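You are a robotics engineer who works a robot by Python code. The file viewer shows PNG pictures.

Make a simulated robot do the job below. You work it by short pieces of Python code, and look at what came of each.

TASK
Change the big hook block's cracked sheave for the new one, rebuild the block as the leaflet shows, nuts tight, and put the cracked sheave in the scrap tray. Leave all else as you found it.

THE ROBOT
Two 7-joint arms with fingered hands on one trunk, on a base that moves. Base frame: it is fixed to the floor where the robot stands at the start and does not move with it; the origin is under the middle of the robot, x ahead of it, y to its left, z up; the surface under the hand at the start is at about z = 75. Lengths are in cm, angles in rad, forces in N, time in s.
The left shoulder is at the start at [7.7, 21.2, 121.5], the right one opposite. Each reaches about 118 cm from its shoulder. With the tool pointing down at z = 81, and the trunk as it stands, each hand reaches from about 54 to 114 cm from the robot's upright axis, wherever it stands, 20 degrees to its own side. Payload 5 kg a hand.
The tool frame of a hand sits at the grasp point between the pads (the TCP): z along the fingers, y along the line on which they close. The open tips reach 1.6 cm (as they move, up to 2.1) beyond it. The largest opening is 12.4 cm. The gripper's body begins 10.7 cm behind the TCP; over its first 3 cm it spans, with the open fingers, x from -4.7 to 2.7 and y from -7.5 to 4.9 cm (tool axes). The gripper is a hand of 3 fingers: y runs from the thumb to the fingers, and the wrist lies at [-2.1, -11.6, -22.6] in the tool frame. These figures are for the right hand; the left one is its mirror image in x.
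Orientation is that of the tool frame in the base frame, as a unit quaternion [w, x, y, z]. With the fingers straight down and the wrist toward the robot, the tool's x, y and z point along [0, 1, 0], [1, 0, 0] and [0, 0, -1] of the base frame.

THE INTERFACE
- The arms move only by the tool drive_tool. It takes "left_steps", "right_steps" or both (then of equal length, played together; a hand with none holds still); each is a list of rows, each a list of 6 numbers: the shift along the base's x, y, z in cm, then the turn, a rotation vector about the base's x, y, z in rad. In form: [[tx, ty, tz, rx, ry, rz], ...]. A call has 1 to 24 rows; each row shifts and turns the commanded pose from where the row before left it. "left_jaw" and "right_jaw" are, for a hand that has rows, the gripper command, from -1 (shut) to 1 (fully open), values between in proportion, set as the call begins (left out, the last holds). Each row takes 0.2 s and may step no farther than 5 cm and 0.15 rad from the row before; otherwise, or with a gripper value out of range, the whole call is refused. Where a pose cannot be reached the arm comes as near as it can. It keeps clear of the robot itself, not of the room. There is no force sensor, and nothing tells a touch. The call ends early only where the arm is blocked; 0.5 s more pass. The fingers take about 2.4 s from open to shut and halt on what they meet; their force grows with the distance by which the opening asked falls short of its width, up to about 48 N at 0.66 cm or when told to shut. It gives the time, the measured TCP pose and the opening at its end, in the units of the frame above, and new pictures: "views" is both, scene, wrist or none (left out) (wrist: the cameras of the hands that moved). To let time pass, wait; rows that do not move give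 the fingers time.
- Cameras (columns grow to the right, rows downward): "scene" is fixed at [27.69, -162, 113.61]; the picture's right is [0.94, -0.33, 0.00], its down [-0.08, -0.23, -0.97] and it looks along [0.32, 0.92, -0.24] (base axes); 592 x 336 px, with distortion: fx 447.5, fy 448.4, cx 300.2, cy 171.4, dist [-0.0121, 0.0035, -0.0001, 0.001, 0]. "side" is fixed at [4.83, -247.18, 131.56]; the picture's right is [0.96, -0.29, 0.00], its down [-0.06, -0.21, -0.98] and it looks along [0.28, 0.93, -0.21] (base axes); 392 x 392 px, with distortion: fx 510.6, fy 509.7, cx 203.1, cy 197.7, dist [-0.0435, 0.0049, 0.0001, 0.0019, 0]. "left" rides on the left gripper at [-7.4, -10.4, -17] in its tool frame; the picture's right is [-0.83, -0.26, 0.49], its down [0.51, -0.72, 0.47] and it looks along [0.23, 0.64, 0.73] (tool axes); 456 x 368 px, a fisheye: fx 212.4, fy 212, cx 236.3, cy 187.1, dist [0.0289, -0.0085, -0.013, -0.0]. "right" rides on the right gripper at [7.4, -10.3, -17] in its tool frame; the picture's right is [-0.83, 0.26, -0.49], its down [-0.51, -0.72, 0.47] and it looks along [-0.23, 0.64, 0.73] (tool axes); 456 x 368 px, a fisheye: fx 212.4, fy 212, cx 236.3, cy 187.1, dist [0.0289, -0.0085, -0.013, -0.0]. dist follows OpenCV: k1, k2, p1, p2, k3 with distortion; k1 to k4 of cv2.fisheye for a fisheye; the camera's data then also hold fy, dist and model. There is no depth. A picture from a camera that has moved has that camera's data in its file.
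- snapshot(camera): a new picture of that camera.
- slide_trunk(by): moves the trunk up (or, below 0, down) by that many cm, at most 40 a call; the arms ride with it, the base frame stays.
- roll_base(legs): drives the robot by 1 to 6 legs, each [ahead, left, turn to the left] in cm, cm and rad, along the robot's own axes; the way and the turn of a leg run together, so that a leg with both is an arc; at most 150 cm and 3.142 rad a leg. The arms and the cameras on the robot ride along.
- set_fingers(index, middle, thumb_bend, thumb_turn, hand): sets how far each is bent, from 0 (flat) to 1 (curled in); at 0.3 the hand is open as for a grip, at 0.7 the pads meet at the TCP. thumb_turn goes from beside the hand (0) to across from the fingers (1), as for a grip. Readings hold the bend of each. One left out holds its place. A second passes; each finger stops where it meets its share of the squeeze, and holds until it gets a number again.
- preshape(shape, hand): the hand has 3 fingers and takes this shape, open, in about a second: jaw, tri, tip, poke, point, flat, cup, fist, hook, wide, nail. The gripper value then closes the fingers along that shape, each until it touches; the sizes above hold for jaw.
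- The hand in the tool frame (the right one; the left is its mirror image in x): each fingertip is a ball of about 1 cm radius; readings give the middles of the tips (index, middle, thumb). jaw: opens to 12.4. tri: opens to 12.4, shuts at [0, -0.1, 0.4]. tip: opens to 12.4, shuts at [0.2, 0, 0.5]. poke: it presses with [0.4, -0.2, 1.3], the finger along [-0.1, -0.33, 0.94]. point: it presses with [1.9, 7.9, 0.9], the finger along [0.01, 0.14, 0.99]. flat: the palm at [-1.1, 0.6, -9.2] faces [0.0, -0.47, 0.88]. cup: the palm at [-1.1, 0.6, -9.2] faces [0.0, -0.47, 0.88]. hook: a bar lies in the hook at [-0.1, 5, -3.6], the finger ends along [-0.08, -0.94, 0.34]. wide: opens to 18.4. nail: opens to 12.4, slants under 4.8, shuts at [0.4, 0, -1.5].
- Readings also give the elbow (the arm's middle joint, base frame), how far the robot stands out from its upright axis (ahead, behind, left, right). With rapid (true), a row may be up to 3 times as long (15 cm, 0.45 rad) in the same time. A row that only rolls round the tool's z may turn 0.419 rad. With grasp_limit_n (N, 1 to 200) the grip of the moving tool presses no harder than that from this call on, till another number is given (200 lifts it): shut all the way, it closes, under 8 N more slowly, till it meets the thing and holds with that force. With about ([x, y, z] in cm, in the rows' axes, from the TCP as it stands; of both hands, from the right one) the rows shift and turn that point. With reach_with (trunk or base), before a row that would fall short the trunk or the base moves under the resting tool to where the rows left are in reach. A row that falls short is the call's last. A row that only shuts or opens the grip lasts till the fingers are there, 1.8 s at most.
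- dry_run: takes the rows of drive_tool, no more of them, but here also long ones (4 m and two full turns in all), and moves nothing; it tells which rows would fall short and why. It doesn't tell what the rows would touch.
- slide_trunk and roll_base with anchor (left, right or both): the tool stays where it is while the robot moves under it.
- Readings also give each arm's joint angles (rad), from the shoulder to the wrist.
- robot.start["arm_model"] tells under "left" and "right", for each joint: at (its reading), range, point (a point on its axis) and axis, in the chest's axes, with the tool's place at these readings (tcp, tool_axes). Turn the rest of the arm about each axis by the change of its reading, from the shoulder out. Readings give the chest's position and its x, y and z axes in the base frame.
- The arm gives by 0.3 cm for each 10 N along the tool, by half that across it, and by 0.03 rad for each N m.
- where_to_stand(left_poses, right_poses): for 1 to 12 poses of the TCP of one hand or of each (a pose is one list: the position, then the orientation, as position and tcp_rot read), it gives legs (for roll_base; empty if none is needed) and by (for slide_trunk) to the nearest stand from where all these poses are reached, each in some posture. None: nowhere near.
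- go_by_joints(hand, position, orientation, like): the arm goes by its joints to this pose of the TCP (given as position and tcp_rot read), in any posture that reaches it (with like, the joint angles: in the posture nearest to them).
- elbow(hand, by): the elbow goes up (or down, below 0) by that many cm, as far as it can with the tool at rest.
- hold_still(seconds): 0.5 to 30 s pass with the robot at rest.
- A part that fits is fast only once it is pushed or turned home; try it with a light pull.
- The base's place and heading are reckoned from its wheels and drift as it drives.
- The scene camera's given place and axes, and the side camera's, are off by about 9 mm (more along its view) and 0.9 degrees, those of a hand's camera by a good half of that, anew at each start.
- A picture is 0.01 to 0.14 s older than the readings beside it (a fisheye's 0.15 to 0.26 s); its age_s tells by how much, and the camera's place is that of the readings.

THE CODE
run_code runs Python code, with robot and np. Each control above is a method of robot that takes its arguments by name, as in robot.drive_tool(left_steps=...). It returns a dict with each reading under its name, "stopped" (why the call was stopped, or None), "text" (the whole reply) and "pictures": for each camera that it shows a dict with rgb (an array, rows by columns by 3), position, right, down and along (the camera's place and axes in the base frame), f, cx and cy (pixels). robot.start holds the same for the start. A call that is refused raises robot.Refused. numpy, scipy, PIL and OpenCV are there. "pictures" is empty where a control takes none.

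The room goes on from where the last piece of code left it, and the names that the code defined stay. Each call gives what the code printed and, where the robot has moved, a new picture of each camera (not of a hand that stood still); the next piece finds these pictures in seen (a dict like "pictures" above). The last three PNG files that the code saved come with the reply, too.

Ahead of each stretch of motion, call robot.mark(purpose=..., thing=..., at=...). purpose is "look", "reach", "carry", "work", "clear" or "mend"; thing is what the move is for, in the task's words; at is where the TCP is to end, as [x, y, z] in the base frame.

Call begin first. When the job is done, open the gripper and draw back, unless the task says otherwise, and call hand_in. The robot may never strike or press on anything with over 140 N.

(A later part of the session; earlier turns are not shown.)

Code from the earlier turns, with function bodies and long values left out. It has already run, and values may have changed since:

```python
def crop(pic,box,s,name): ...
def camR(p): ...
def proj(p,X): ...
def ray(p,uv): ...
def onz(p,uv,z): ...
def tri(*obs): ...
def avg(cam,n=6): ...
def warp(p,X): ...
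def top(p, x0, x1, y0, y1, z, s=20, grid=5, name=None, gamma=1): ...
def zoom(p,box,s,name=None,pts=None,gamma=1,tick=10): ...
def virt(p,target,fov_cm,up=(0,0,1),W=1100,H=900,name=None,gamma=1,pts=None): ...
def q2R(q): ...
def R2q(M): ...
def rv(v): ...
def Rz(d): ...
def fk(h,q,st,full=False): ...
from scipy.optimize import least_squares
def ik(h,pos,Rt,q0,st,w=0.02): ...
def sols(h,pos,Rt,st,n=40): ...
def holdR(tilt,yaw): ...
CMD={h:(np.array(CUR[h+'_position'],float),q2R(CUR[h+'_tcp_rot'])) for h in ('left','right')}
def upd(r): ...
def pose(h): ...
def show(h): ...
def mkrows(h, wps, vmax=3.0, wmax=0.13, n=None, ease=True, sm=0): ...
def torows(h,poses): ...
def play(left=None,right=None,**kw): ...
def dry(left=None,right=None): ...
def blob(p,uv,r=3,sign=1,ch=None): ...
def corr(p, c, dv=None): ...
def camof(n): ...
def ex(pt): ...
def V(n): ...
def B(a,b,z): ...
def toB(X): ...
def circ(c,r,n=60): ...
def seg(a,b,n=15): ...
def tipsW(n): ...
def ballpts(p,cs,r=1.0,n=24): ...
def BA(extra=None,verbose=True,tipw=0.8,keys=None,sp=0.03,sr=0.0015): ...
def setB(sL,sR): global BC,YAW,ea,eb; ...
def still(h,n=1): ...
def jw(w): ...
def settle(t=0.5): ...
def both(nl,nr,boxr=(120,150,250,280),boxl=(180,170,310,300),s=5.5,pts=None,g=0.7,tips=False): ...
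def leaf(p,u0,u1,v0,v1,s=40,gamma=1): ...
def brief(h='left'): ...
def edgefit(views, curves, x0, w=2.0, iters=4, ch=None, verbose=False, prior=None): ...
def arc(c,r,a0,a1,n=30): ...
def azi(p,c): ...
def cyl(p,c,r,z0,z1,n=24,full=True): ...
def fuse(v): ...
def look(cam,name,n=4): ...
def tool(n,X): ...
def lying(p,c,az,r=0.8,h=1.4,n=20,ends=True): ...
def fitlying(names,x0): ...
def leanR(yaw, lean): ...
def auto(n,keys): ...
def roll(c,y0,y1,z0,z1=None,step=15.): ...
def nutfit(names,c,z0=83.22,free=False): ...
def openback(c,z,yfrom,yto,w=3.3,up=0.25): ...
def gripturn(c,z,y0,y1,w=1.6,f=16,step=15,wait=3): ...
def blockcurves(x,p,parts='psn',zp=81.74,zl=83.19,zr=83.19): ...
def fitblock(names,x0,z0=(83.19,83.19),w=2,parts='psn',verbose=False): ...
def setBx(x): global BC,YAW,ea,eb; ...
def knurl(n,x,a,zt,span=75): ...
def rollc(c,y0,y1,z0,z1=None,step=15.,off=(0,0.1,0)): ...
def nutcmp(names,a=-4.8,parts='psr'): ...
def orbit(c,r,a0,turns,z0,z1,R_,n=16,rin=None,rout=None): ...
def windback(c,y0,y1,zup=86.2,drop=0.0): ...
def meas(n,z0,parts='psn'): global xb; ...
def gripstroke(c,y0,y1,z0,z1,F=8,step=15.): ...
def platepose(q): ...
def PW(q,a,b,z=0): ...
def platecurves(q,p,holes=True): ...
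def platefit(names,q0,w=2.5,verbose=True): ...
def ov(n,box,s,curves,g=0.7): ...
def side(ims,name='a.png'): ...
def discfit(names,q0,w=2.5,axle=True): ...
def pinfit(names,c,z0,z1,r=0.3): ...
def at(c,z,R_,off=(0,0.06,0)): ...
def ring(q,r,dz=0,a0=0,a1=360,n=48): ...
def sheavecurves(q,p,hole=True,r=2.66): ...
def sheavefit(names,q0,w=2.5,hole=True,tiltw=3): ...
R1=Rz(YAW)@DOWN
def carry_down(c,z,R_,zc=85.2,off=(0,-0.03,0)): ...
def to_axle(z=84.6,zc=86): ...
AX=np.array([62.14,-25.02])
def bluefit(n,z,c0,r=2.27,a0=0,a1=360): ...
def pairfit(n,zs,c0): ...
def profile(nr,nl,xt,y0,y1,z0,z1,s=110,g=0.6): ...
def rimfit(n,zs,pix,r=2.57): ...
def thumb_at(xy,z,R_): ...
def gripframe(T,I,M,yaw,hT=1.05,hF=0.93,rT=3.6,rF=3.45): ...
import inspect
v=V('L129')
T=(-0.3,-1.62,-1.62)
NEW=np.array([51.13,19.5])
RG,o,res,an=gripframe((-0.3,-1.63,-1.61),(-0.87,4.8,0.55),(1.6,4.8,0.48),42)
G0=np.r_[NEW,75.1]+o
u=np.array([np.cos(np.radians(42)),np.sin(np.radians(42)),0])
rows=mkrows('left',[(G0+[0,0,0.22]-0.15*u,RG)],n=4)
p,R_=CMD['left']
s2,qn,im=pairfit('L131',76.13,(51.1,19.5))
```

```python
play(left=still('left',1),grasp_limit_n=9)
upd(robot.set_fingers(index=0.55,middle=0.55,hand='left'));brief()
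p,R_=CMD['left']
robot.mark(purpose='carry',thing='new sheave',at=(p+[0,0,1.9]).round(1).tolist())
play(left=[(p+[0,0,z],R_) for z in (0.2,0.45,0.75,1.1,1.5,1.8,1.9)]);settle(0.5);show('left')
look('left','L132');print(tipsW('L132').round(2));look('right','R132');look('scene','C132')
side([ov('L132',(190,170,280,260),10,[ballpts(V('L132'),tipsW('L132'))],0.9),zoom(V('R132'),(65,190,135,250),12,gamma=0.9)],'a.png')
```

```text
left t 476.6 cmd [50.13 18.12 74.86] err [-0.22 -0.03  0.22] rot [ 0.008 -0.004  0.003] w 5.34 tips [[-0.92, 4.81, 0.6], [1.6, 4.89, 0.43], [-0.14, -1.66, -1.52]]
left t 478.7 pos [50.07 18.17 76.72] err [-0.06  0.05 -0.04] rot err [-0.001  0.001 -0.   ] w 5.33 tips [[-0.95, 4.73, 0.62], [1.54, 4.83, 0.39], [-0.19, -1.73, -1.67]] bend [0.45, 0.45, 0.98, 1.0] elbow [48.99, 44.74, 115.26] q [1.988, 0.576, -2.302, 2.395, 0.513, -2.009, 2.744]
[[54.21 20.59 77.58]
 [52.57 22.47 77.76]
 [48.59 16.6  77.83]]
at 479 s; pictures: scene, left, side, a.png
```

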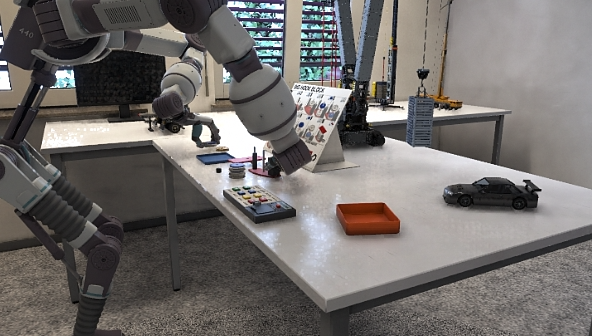

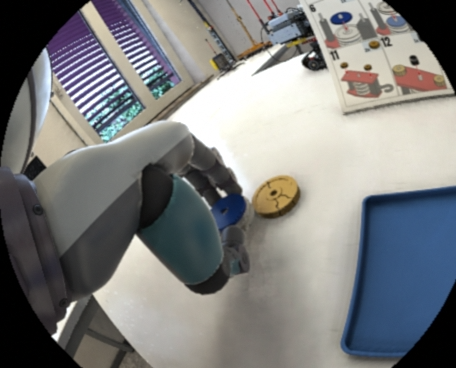

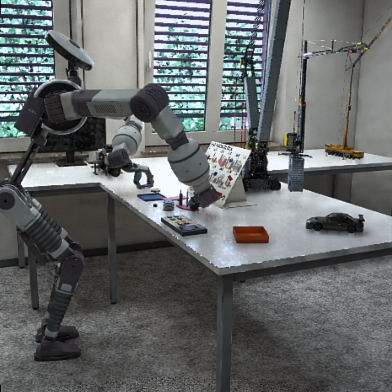

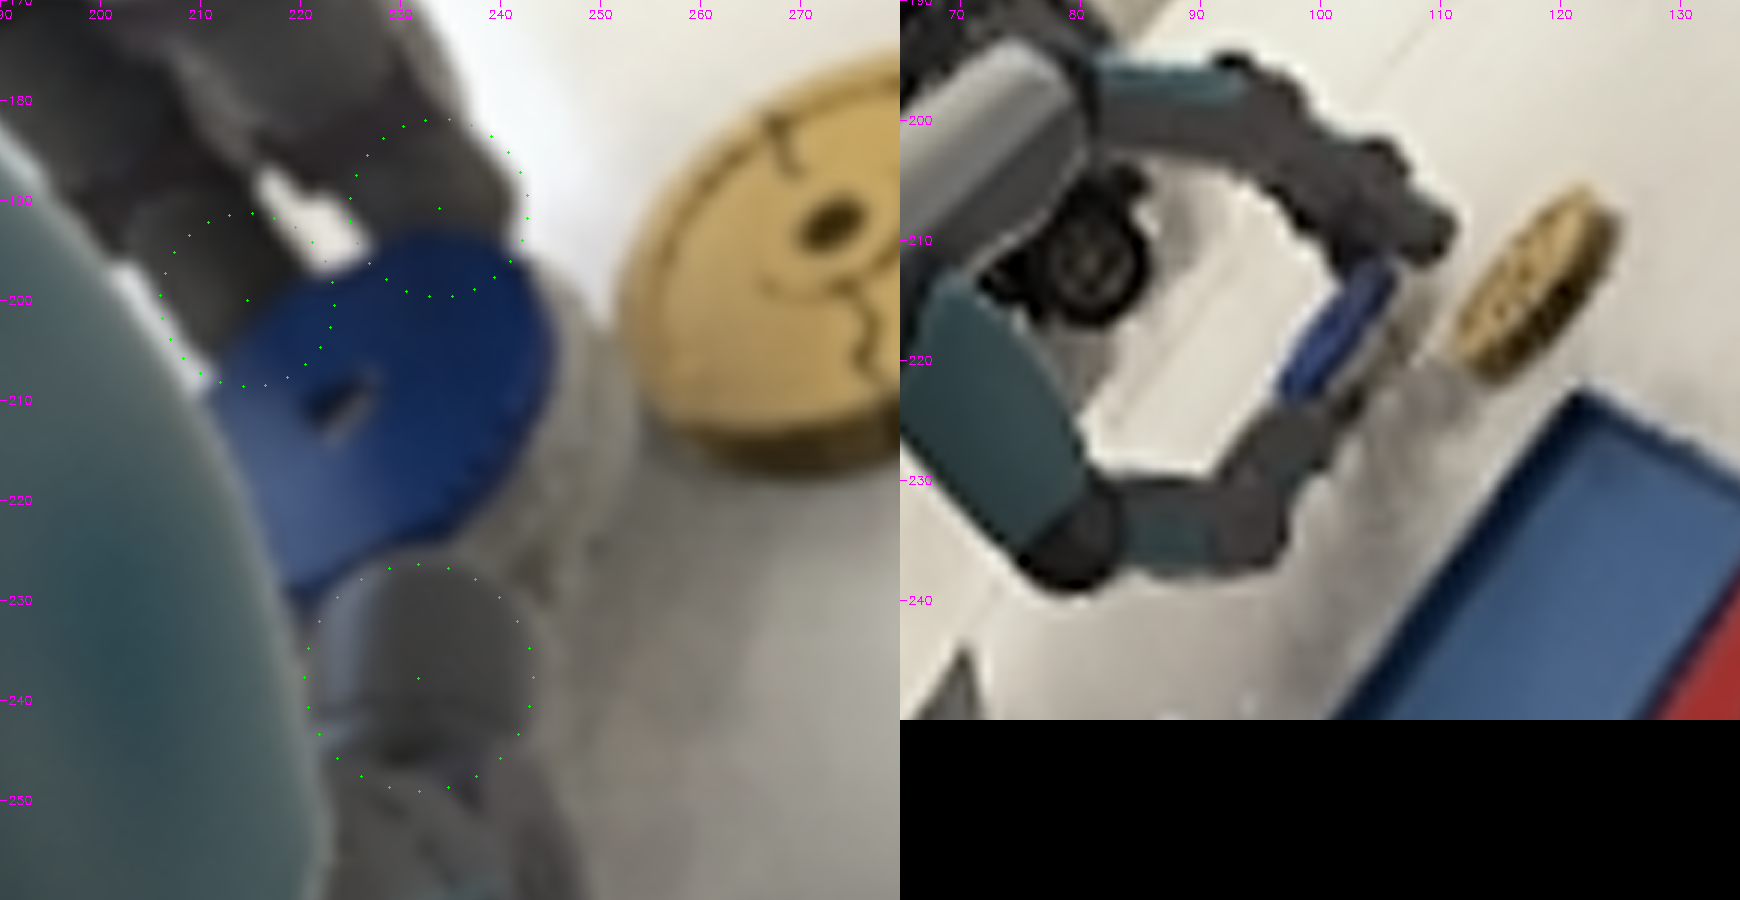

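```python
v=V('L132')
c0=onz(v,np.array([273.,192.5]),76.13);print(c0)
qc=sheavefit(['L132'],[c0[0],c0[1],76.13],tiltw=30)
qc2=edgefit([v],lambda q,p:sheavecurves([q[0],q[1],76.13,0,0],p,True,2.62),list(c0[:2]),w=2.5,iters=6,verbose=True);print(qc2)
tp=tipsW('L132')
f=least_squares(lambda c:np.linalg.norm(tp[:,:2]-c,axis=1)-np.array([3.45,3.45,3.6]),tp[:,:2].mean(0));print('held',f.x,f.fun)
print('spacer hole',onz(v,np.array([223.5,209.5]),78.25))
r=V('R132')
side([ov('L132',(190,160,310,260),8,sheavecurves([qc2[0],qc2[1],76.13,0,0],v,True,2.62)+sheavecurves([f.x[0],f.x[1],77.76,0,0],v,False,2.62)+[arc(np.r_[f.x,78.25],2.27,0,360,40),arc(np.r_[f.x,78.25],0.47,0,360,12)],1.0),
      ov('R132',(85,195,135,245),14,sheavecurves([qc2[0],qc2[1],76.13,0,0],r,True,2.62)+sheavecurves([f.x[0],f.x[1],77.76,0,0],r,False,2.62),1.0)],'a.png')
```

```text
[55.38035418 16.54768592 76.13      ]
med res 0.19 n 86
sheave [55.46 16.62 76.  ] tilt [-0.  0.] in tool [-4.7   2.6   1.72]
med res 0.22 n 84
[55.35329486 16.48782881]
held [50.96182813 19.37681909] [0.01705218 0.03633333 0.05030581]
spacer hole [51.12953118 19.35967465 78.25      ]
at 479 s; pictures: a.png
```

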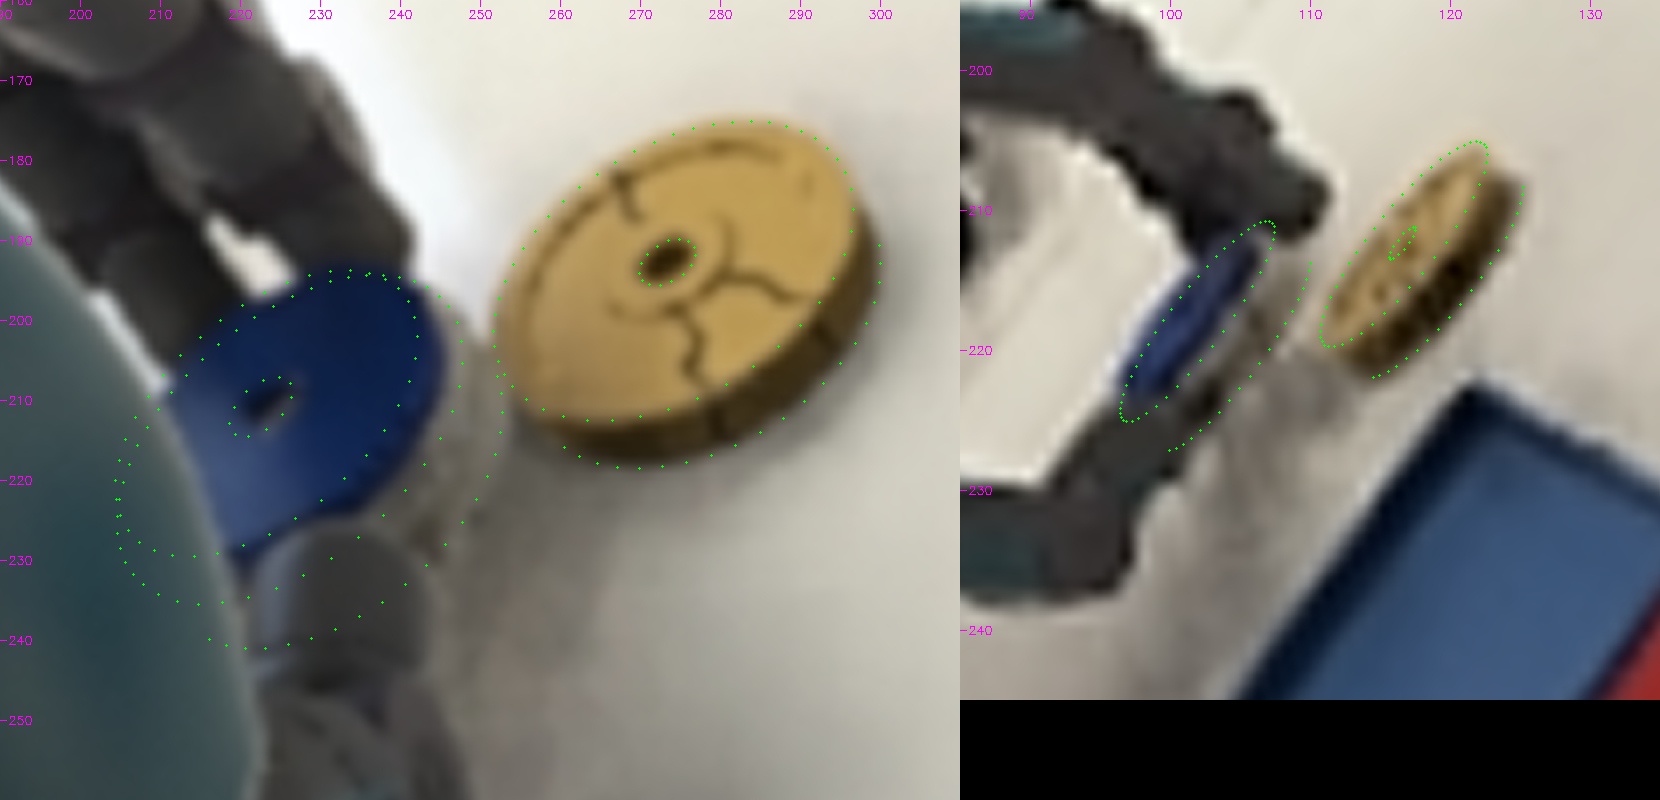

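```python
pr,Rr=pose('right')
rc=pr+Rr@np.array([7.4,-10.3,-17]);rw=pr+Rr@np.array([-2.1,-11.6,-22.6]);print('right cam',rc.round(1),'wrist',rw.round(1))
pl,Rl=pose('left');HC=Rl.T@(np.array([51.08,19.38,77.76])-pl);print(HC)
for yaw in(15,26.6,36.6,42):
  R_=Rz(yaw-42)@RG
  for zt in (76.7,81.15):
    t=np.r_[AX,zt]-R_@HC
    lc=t+R_@np.array([-7.4,-10.4,-17]);lw=t+R_@np.array([2.1,-11.6,-22.6])
    print(yaw,zt,'lcam',lc.round(1),'lw',lw.round(1),'cam-cam %.1f cam-rw %.1f'%(np.linalg.norm(lc-rc),np.linalg.norm(lc-rw)))
t=np.r_[AX,76.92];print('upright',(t+R1@np.array([-7.4,-10.4,-17])).round(1),np.linalg.norm(t+R1@np.array([-7.4,-10.4,-17])-rc))
```

```text
right cam [ 60.2 -44.2  92.9] wrist [ 62.9 -53.2  87. ]
[ 0.20110341  1.80014786 -0.53369007]
15 76.7 lcam [ 48.  -36.3  89. ] lw [ 42.8 -27.7  93.7] cam-cam 15.1 cam-rw 22.7
15 81.15 lcam [ 48.  -36.3  93.4] lw [ 42.8 -27.7  98.1] cam-cam 14.6 cam-rw 23.5
26.6 76.7 lcam [ 50.5 -38.9  89. ] lw [ 43.7 -31.5  93.7] cam-cam 11.7 cam-rw 19.0
26.6 81.15 lcam [ 50.5 -38.9  93.4] lw [ 43.7 -31.5  98.1] cam-cam 11.0 cam-rw 20.0
36.6 76.7 lcam [ 53.1 -40.7  89. ] lw [ 45.1 -34.6  93.7] cam-cam 8.8 cam-rw 16.0
36.6 81.15 lcam [ 53.1 -40.7  93.4] lw [ 45.1 -34.6  98.1] cam-cam 7.9 cam-rw 17.2
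42 76.7 lcam [ 54.6 -41.5  89. ] lw [ 46.1 -36.2  93.7] cam-cam 7.3 cam-rw 14.5
42 81.15 lcam [ 54.6 -41.5  93.4] lw [ 46.1 -36.2  98.1] cam-cam 6.2 cam-rw 15.7
upright [ 56.2 -36.3  93.9] 8.948544560587525
at 479 s; pictures: none, as the robot has not moved
```

```python
CR=np.array([55.4,16.55])
p,R_=CMD['left'];d=np.r_[CR-np.array([51.08,19.38]),0]
t=p+d+[0,0,-0.65]
rows=mkrows('left',[(p+0.5*d+[0,0,0.1],R_),(p+d+[0,0,-0.1],R_)],n=5)+[(t+[0,0,0.2],R_),(t,R_)]
dry(left=rows)
robot.mark(purpose='carry',thing='new sheave',at=t.round(1).tolist())
play(left=rows);settle(0.5);brief()
look('left','L133');look('right','R133')
side([ov('L133',(180,170,290,270),8,[ballpts(V('L133'),tipsW('L133'))],0.9),zoom(V('R133'),(85,190,145,250),13,gamma=0.9)],'a.png')
```

```text
every row is in reach
left fingertips at the last pose, as now bent (base frame): [[58.4, 17.8, 77.0], [56.8, 19.7, 77.1], [52.9, 13.8, 77.1]]
left t 480.9 cmd [54.45 15.29 76.11] err [-0.09  0.12  0.08] rot [ 0. -0.  0.] w 5.33 tips [[-0.95, 4.73, 0.62], [1.54, 4.83, 0.39], [-0.19, -1.73, -1.67]]
at 481 s; pictures: scene, left, side, a.png
```

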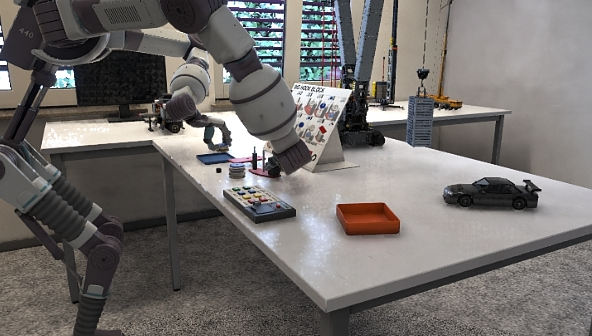

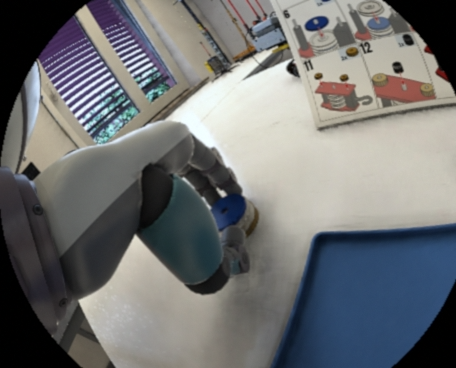

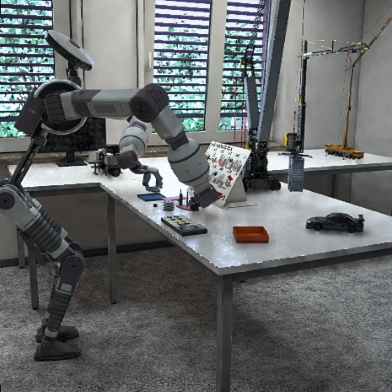

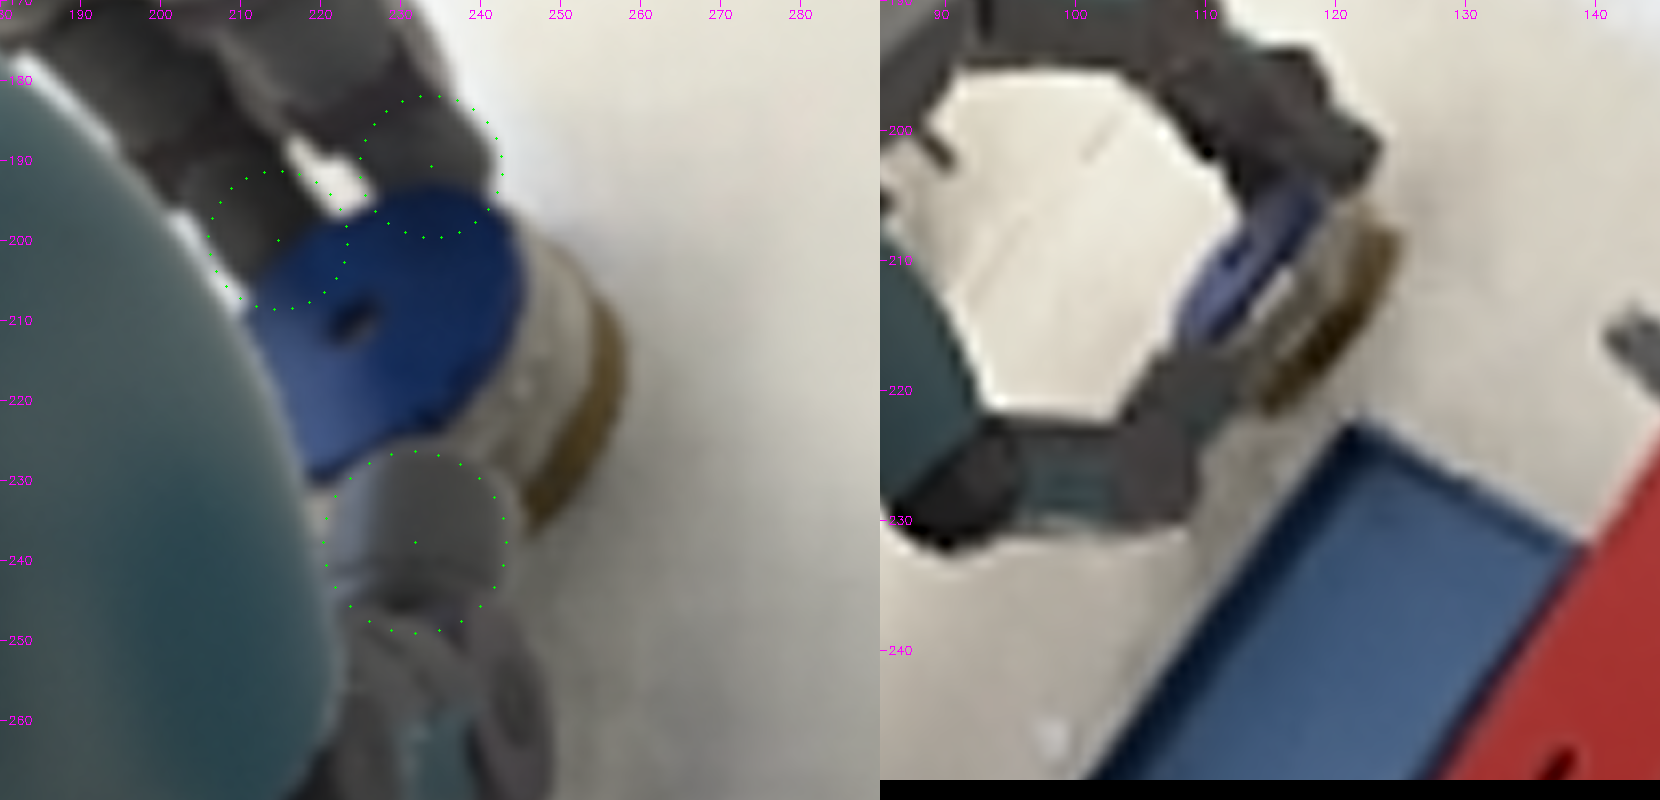

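```python
p,R_=CMD['left']
play(left=[(p-[0,0,0.1],R_)])
robot.mark(purpose='clear',thing='new sheave',at=[55.4,16.6,80.5])
upd(robot.set_fingers(index=0.36,middle=0.36,hand='left'));brief()
p,R_=CMD['left']
play(left=[(p-0.3*u,R_),(p-0.45*u+[0,0,0.5],R_)]+[]);p=CMD['left'][0]
play(left=mkrows('left',[(p+[0,0,2],R_),(np.r_[CR,80.5],R1)],vmax=1.5,wmax=0.1,sm=1))
upd(robot.preshape(shape='tri',hand='left'));settle(0.5);brief()
look('left','L134');look('right','R134')
s2,qn,im=pairfit('L134',77.13,CR)
side([ov('L134',(200,190,300,290),9,[arc(np.r_[s2,77.62],2.27,0,360,48)],0.9),im],'a.png')
```

```text
left t 482.8 cmd [54.45 15.29 76.01] err [-0.08  0.12 -0.  ] rot [ 0.    -0.     0.002] w 6.58 tips [[-0.92, 6.15, 0.57], [1.62, 6.24, 0.44], [-0.19, -1.73, -1.67]]
left t 487.0 cmd [55.4  16.55 80.5 ] err [-0.25 -0.03 -0.07] rot [ 0.002 -0.001  0.005] w 11.89 tips [[-1.19, 7.17, 0.41], [1.34, 7.16, 0.55], [-0.07, -7.26, 0.23]]
med res 0.20 n 40
spacer [55.38 16.61] sheave [55.21 16.56] diff [0.17 0.04] sheave in tool [0.05 0.07 3.34]
at 487 s; pictures: scene, left, side, a.png
```

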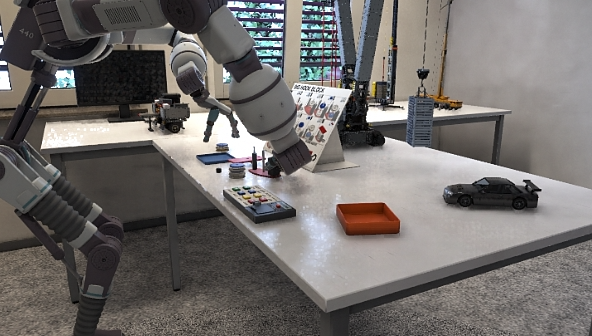

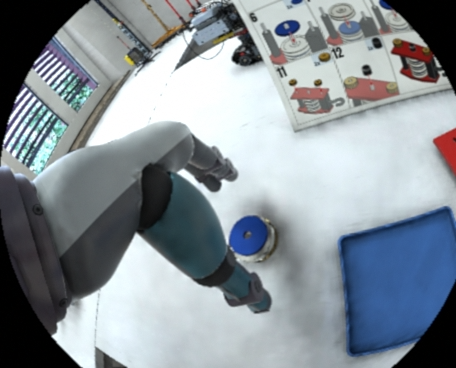

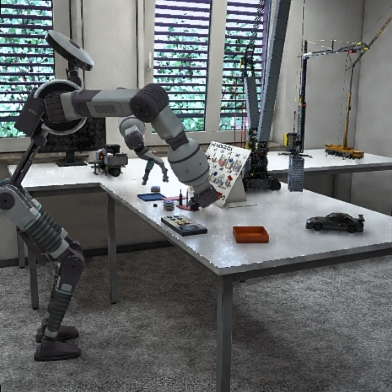

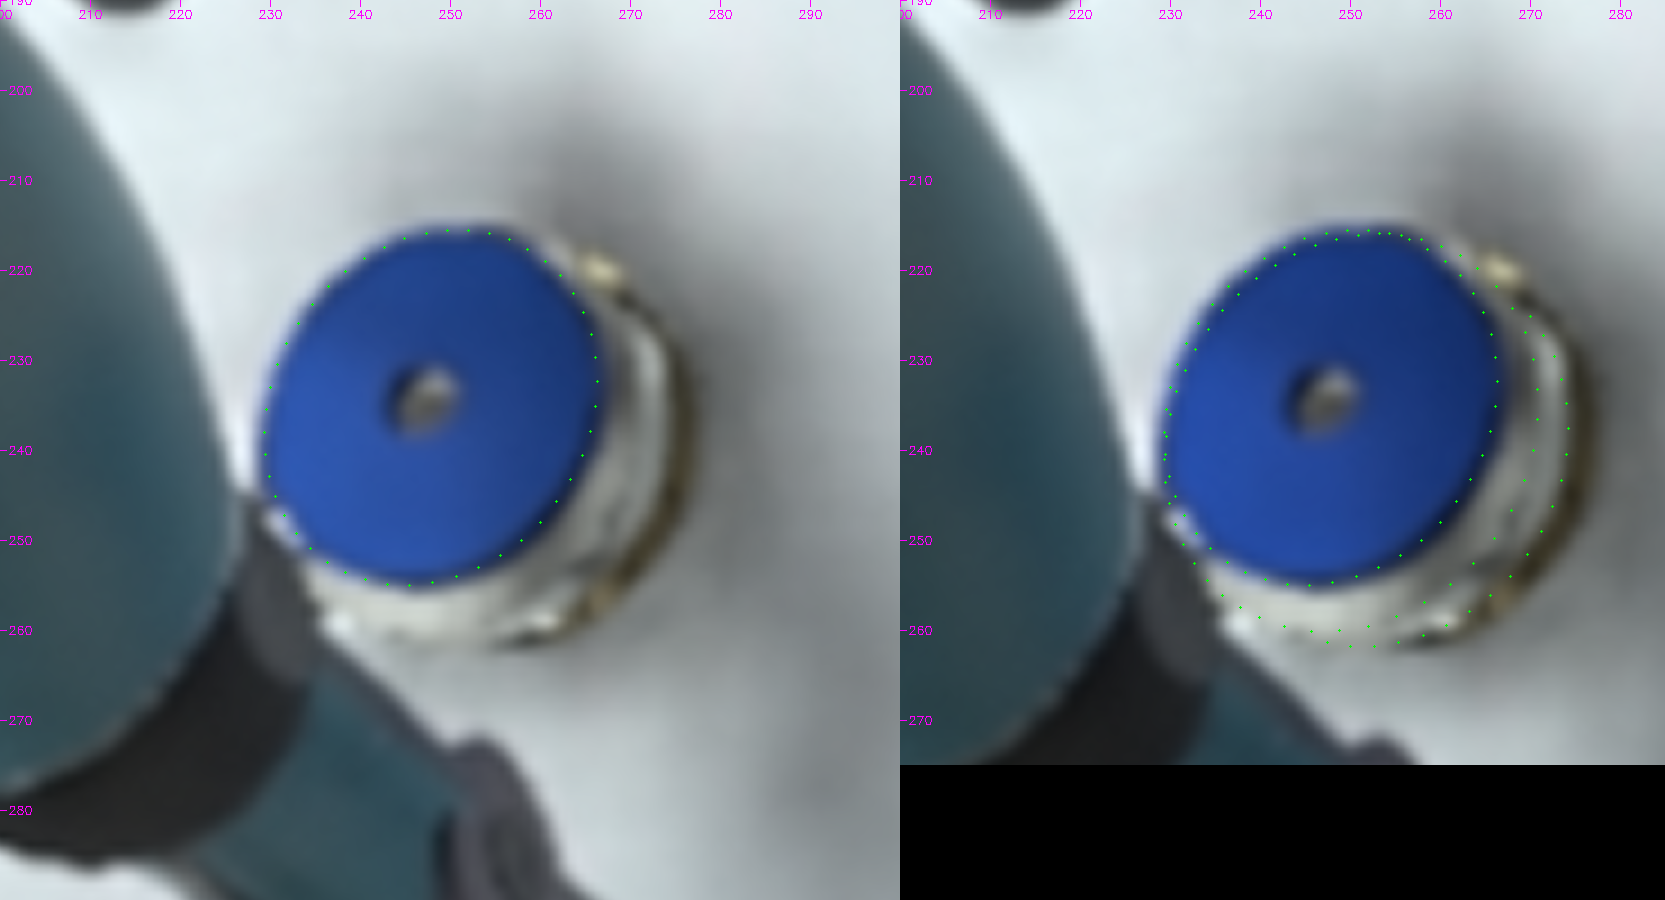

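```python
c=np.array([55.33,16.58])
robot.mark(purpose='reach',thing='new sheave',at=[55.3,16.6,77.3])
play(left=mkrows('left',[(np.r_[c,77.32],R1)],n=7),left_jaw=jw(6.6),grasp_limit_n=4)
play(left=still('left',3),left_jaw=-1,grasp_limit_n=4);brief()
robot.mark(purpose='carry',thing='new sheave',at=[62.15,-25.0,84.6])
play(left=mkrows('left',[(np.r_[c,79.3],R1)],n=4));settle(0.5);brief()
look('left','L135');look('right','R135')
side([ov('L135',(190,180,300,290),8,[ballpts(V('L135'),tipsW('L135'))],0.9),zoom(V('R135'),(85,180,145,240),13,gamma=0.9)],'a.png')
```

```text
left t 490.3 cmd [55.33 16.58 77.32] err [-0.13  0.15  0.02] rot [ 0.002 -0.001  0.005] w 4.52 tips [[-1.18, 3.19, 0.52], [1.17, 3.29, 0.46], [-0.01, -3.48, 0.35]]
left t 491.9 cmd [55.33 16.58 79.3 ] err [-0.14 -0.03 -0.1 ] rot [ 0.003 -0.002  0.005] w 4.51 tips [[-1.18, 3.19, 0.52], [1.17, 3.29, 0.46], [-0.01, -3.48, 0.35]]
at 492 s; pictures: scene, left, side, a.png
```

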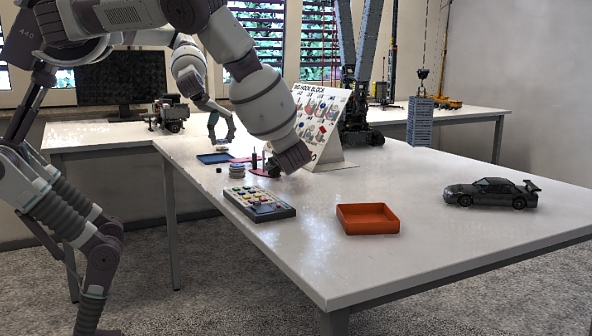

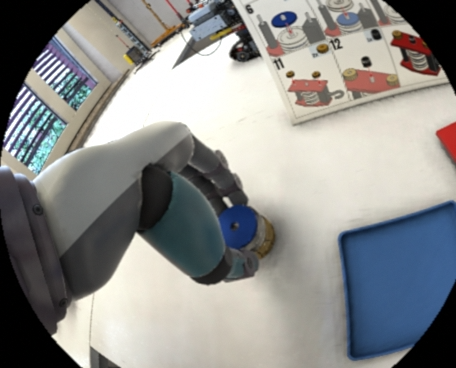

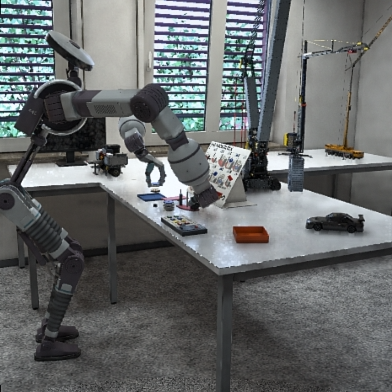

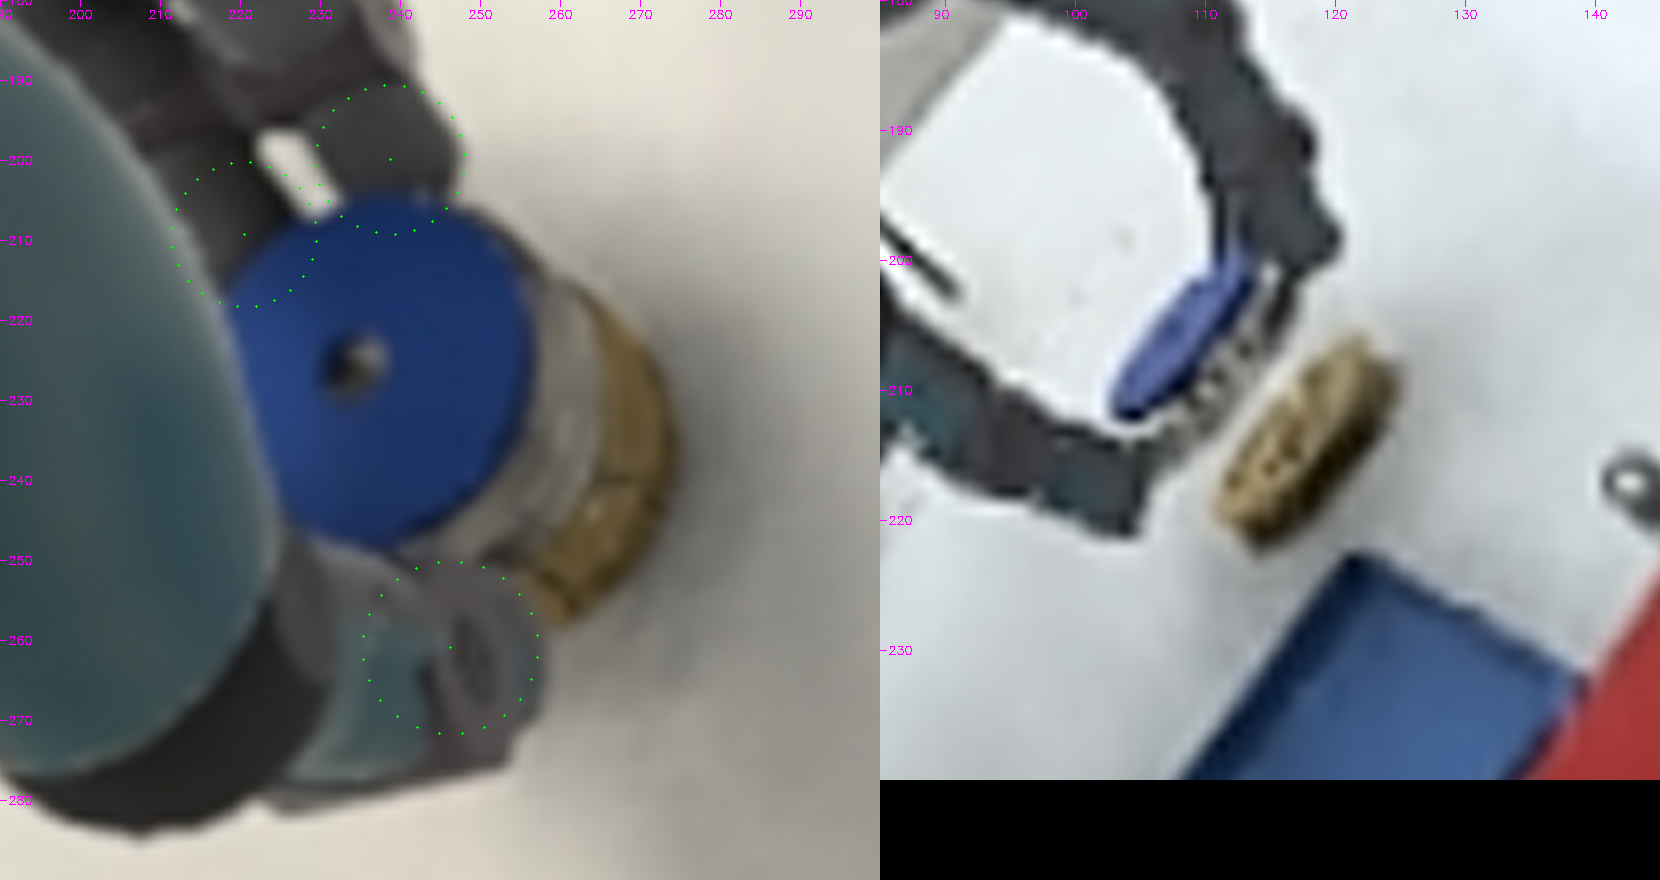

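```python
rows=to_axle(84.7,86)
dry(left=rows)
play(left=rows);settle(0.6);brief()
look('left','L136');look('right','R136')
l=V('L136');r=V('R136')
side([zoom(l,(190,180,300,290),8,gamma=0.9),zoom(r,(120,160,230,270),8,gamma=0.9)],'a.png')
```

```text
every row is in reach
left fingertips at the last pose, as now bent (base frame): [[65.5, -24.6, 84.2], [64.4, -22.4, 84.2], [59.0, -26.5, 84.3]]
left t 496.6 cmd [ 62.17 -25.01  84.7 ] err [ 0.03  0.07 -0.05] rot [ 0.002 -0.001  0.005] w 4.63 tips [[-1.14, 3.08, 0.48], [1.17, 3.29, 0.46], [-0.08, -3.49, 0.22]]
at 497 s; pictures: scene, left, side, a.png
```

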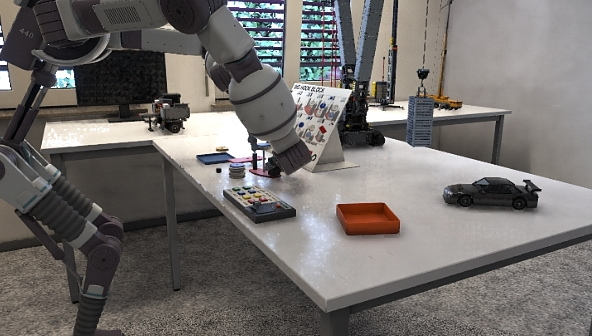

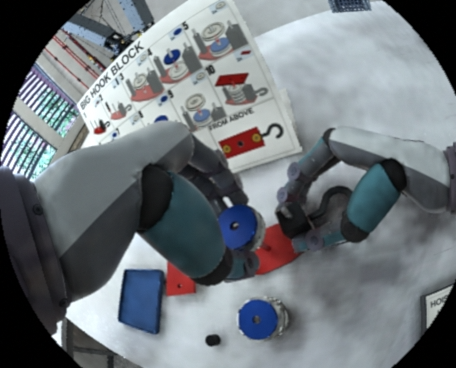

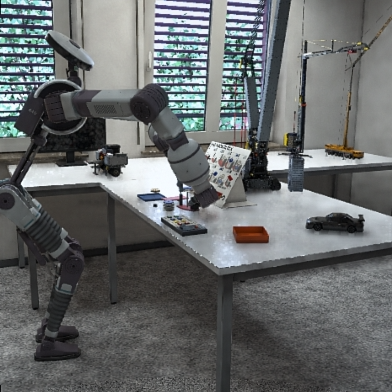

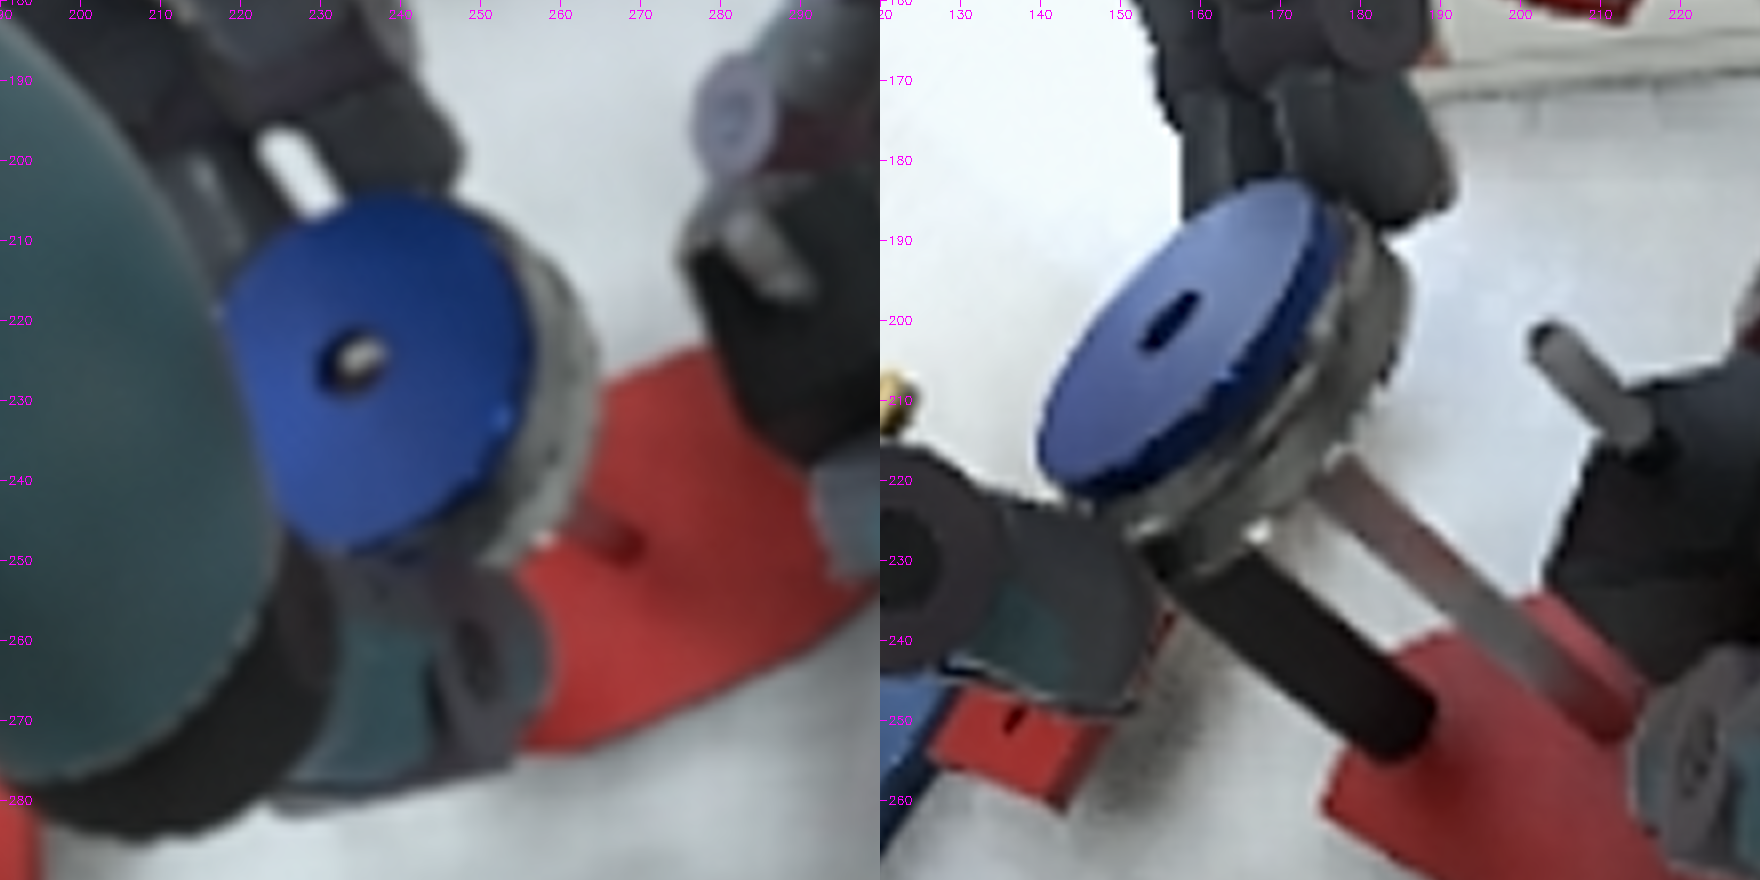

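```python
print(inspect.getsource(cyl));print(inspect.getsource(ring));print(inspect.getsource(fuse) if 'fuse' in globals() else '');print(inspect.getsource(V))
def pairstereo(nl,nr,c0,zs,sp=True):
    vs=[V(nl),V(nr)]
    def spc(q,p):
        a=azi(p,np.array(q[:3]));return [ring(q,2.27,0,a+80,a+280,30),ring(q,2.27,0,a-80,a+80,20),ring(q,2.27,-0.49,a-60,a+60,20),ring(q,0.47,0,n=16)]
    qs=None
    if sp:
        qs=edgefit(vs,spc,[c0[0],c0[1],zs+0.49,0,0],w=2.5,iters=6,verbose=True,prior=lambda q:[q[3]*3,q[4]*3]);print('spacer',qs[:3].round(2),np.degrees(qs[3:]).round(1))
    return qs,spc
qs,spc=pairstereo('L136','R136',(62.3,-24.95),84.45)
print(tri((l,np.array([234.0,225.])),(r,np.array([156.3,200.]))))
def shc(q,p):
    Q=[q[0],q[1],qs[2]-0.49,qs[3],qs[4]];a=azi(p,np.array(Q[:3]));return [ring(Q,q[2],0,a-15,a+65,20),ring(Q,q[2],-1.0,a-15,a+65,20)]
qn=edgefit([l,r],shc,[qs[0]-0.15,qs[1],2.62],w=2.5,iters=6,verbose=True,prior=lambda q:[(q[2]-2.62)*30]);print(qn)
qa=edgefit([l,r,V('R129')],lambda q,p:cyl(p,q,q[2],76.3,78.2 if p is l else 81,n=10),[AX[0],AX[1],0.35],w=2,iters=5,verbose=True);print('axle',qa)
cu=lambda p:spc(qs,p)+shc(qn,p)+cyl(p,qa,qa[2],75.7,82.85,n=14)
side([ov('L136',(210,195,280,265),12,cu(l),0.9),ov('R136',(135,175,220,260),10,cu(r),0.9)],'a.png')
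```

```text
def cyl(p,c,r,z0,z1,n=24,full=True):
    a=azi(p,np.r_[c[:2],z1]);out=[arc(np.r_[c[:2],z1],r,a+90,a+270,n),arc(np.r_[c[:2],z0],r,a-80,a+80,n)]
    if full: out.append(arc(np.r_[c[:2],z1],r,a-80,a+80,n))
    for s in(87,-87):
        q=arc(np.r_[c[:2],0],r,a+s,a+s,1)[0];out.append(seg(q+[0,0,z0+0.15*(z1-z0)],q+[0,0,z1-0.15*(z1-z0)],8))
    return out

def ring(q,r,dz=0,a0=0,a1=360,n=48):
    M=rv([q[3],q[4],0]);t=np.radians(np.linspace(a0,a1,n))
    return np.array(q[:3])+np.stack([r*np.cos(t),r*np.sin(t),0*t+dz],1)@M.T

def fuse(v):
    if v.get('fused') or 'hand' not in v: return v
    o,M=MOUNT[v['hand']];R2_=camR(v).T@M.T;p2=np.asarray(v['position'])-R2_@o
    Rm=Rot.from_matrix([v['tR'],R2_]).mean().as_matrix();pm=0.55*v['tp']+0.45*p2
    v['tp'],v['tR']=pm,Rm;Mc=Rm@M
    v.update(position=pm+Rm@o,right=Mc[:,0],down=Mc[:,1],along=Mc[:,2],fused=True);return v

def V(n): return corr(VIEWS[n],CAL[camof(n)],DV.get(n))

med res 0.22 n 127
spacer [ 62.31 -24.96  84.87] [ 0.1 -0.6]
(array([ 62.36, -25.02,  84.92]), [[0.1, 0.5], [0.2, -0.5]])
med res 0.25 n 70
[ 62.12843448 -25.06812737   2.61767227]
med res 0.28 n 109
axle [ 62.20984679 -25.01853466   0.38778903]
at 497 s; pictures: a.png
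```

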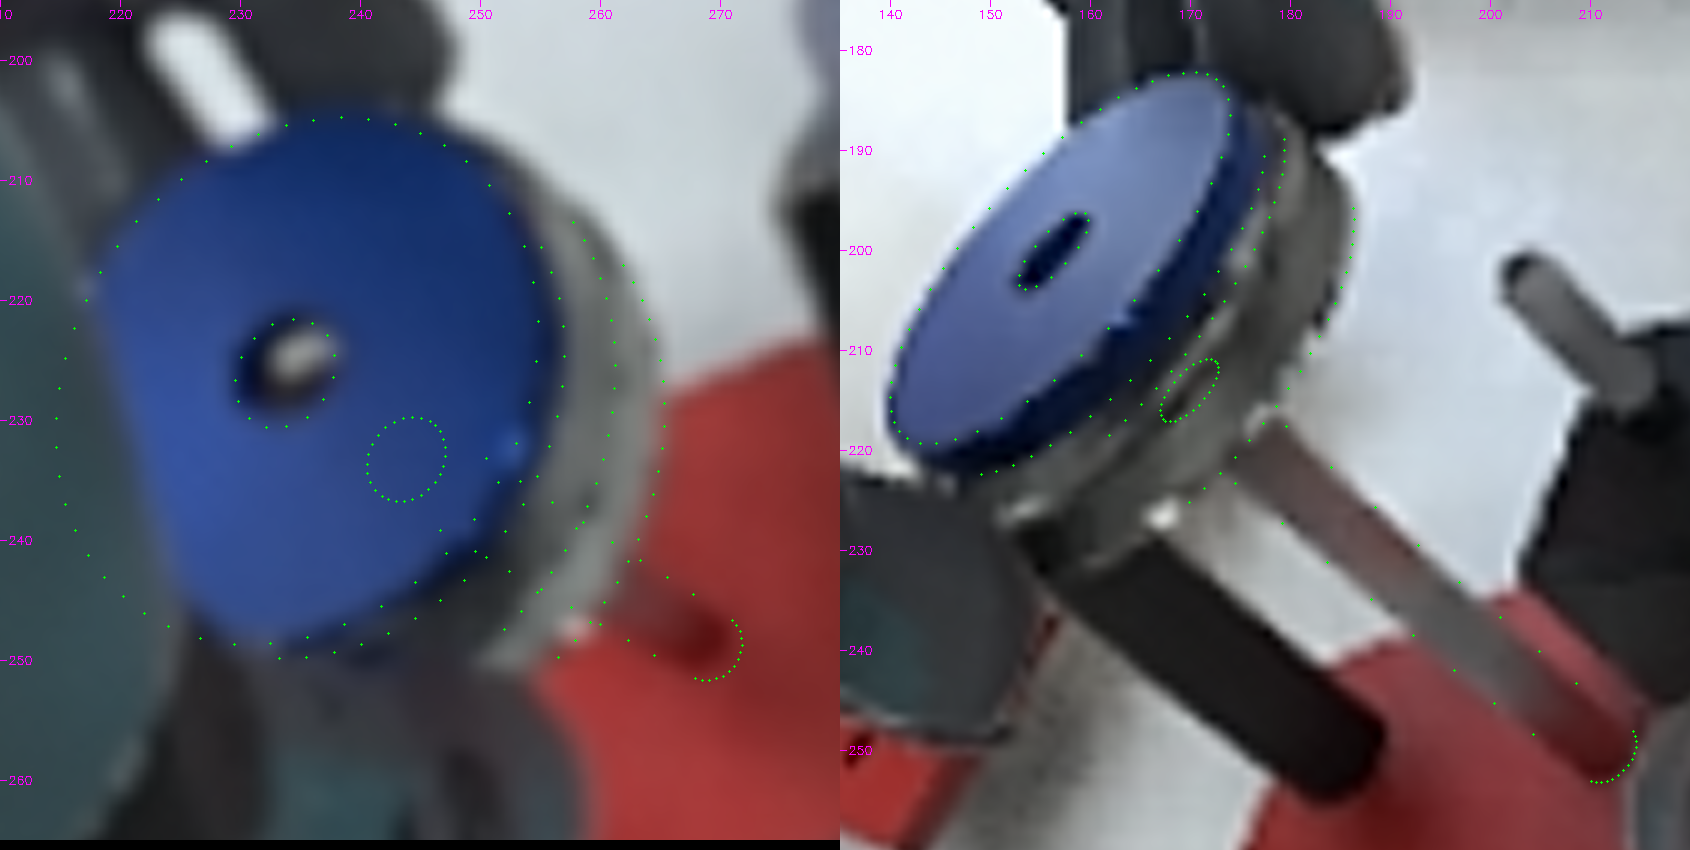

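```python
p,R_=CMD['left'];c=p[:2]+np.array([0.06,0.04])
robot.mark(purpose='carry',thing='new sheave',at=[62.2,-25.0,76.9])
play(left=[(np.r_[c,z],R1) for z in (84.5,84.25,84.0,83.75,83.5,83.25,83.0,82.75,82.5,82.3)]);settle(0.5);brief()
both('L137','R137',boxr=(130,170,230,270),boxl=(200,185,300,285),s=8,g=0.9)
```

```text
left t 499.3 cmd [ 62.23 -24.97  82.3 ] err [-0.01  0.13 -0.01] rot [ 0.003 -0.002  0.005] w 4.62 tips [[-1.27, 3.2, 0.48], [1.17, 3.29, 0.46], [-0.08, -3.49, 0.22]]
at 499 s; pictures: scene, left, side, a.png
```

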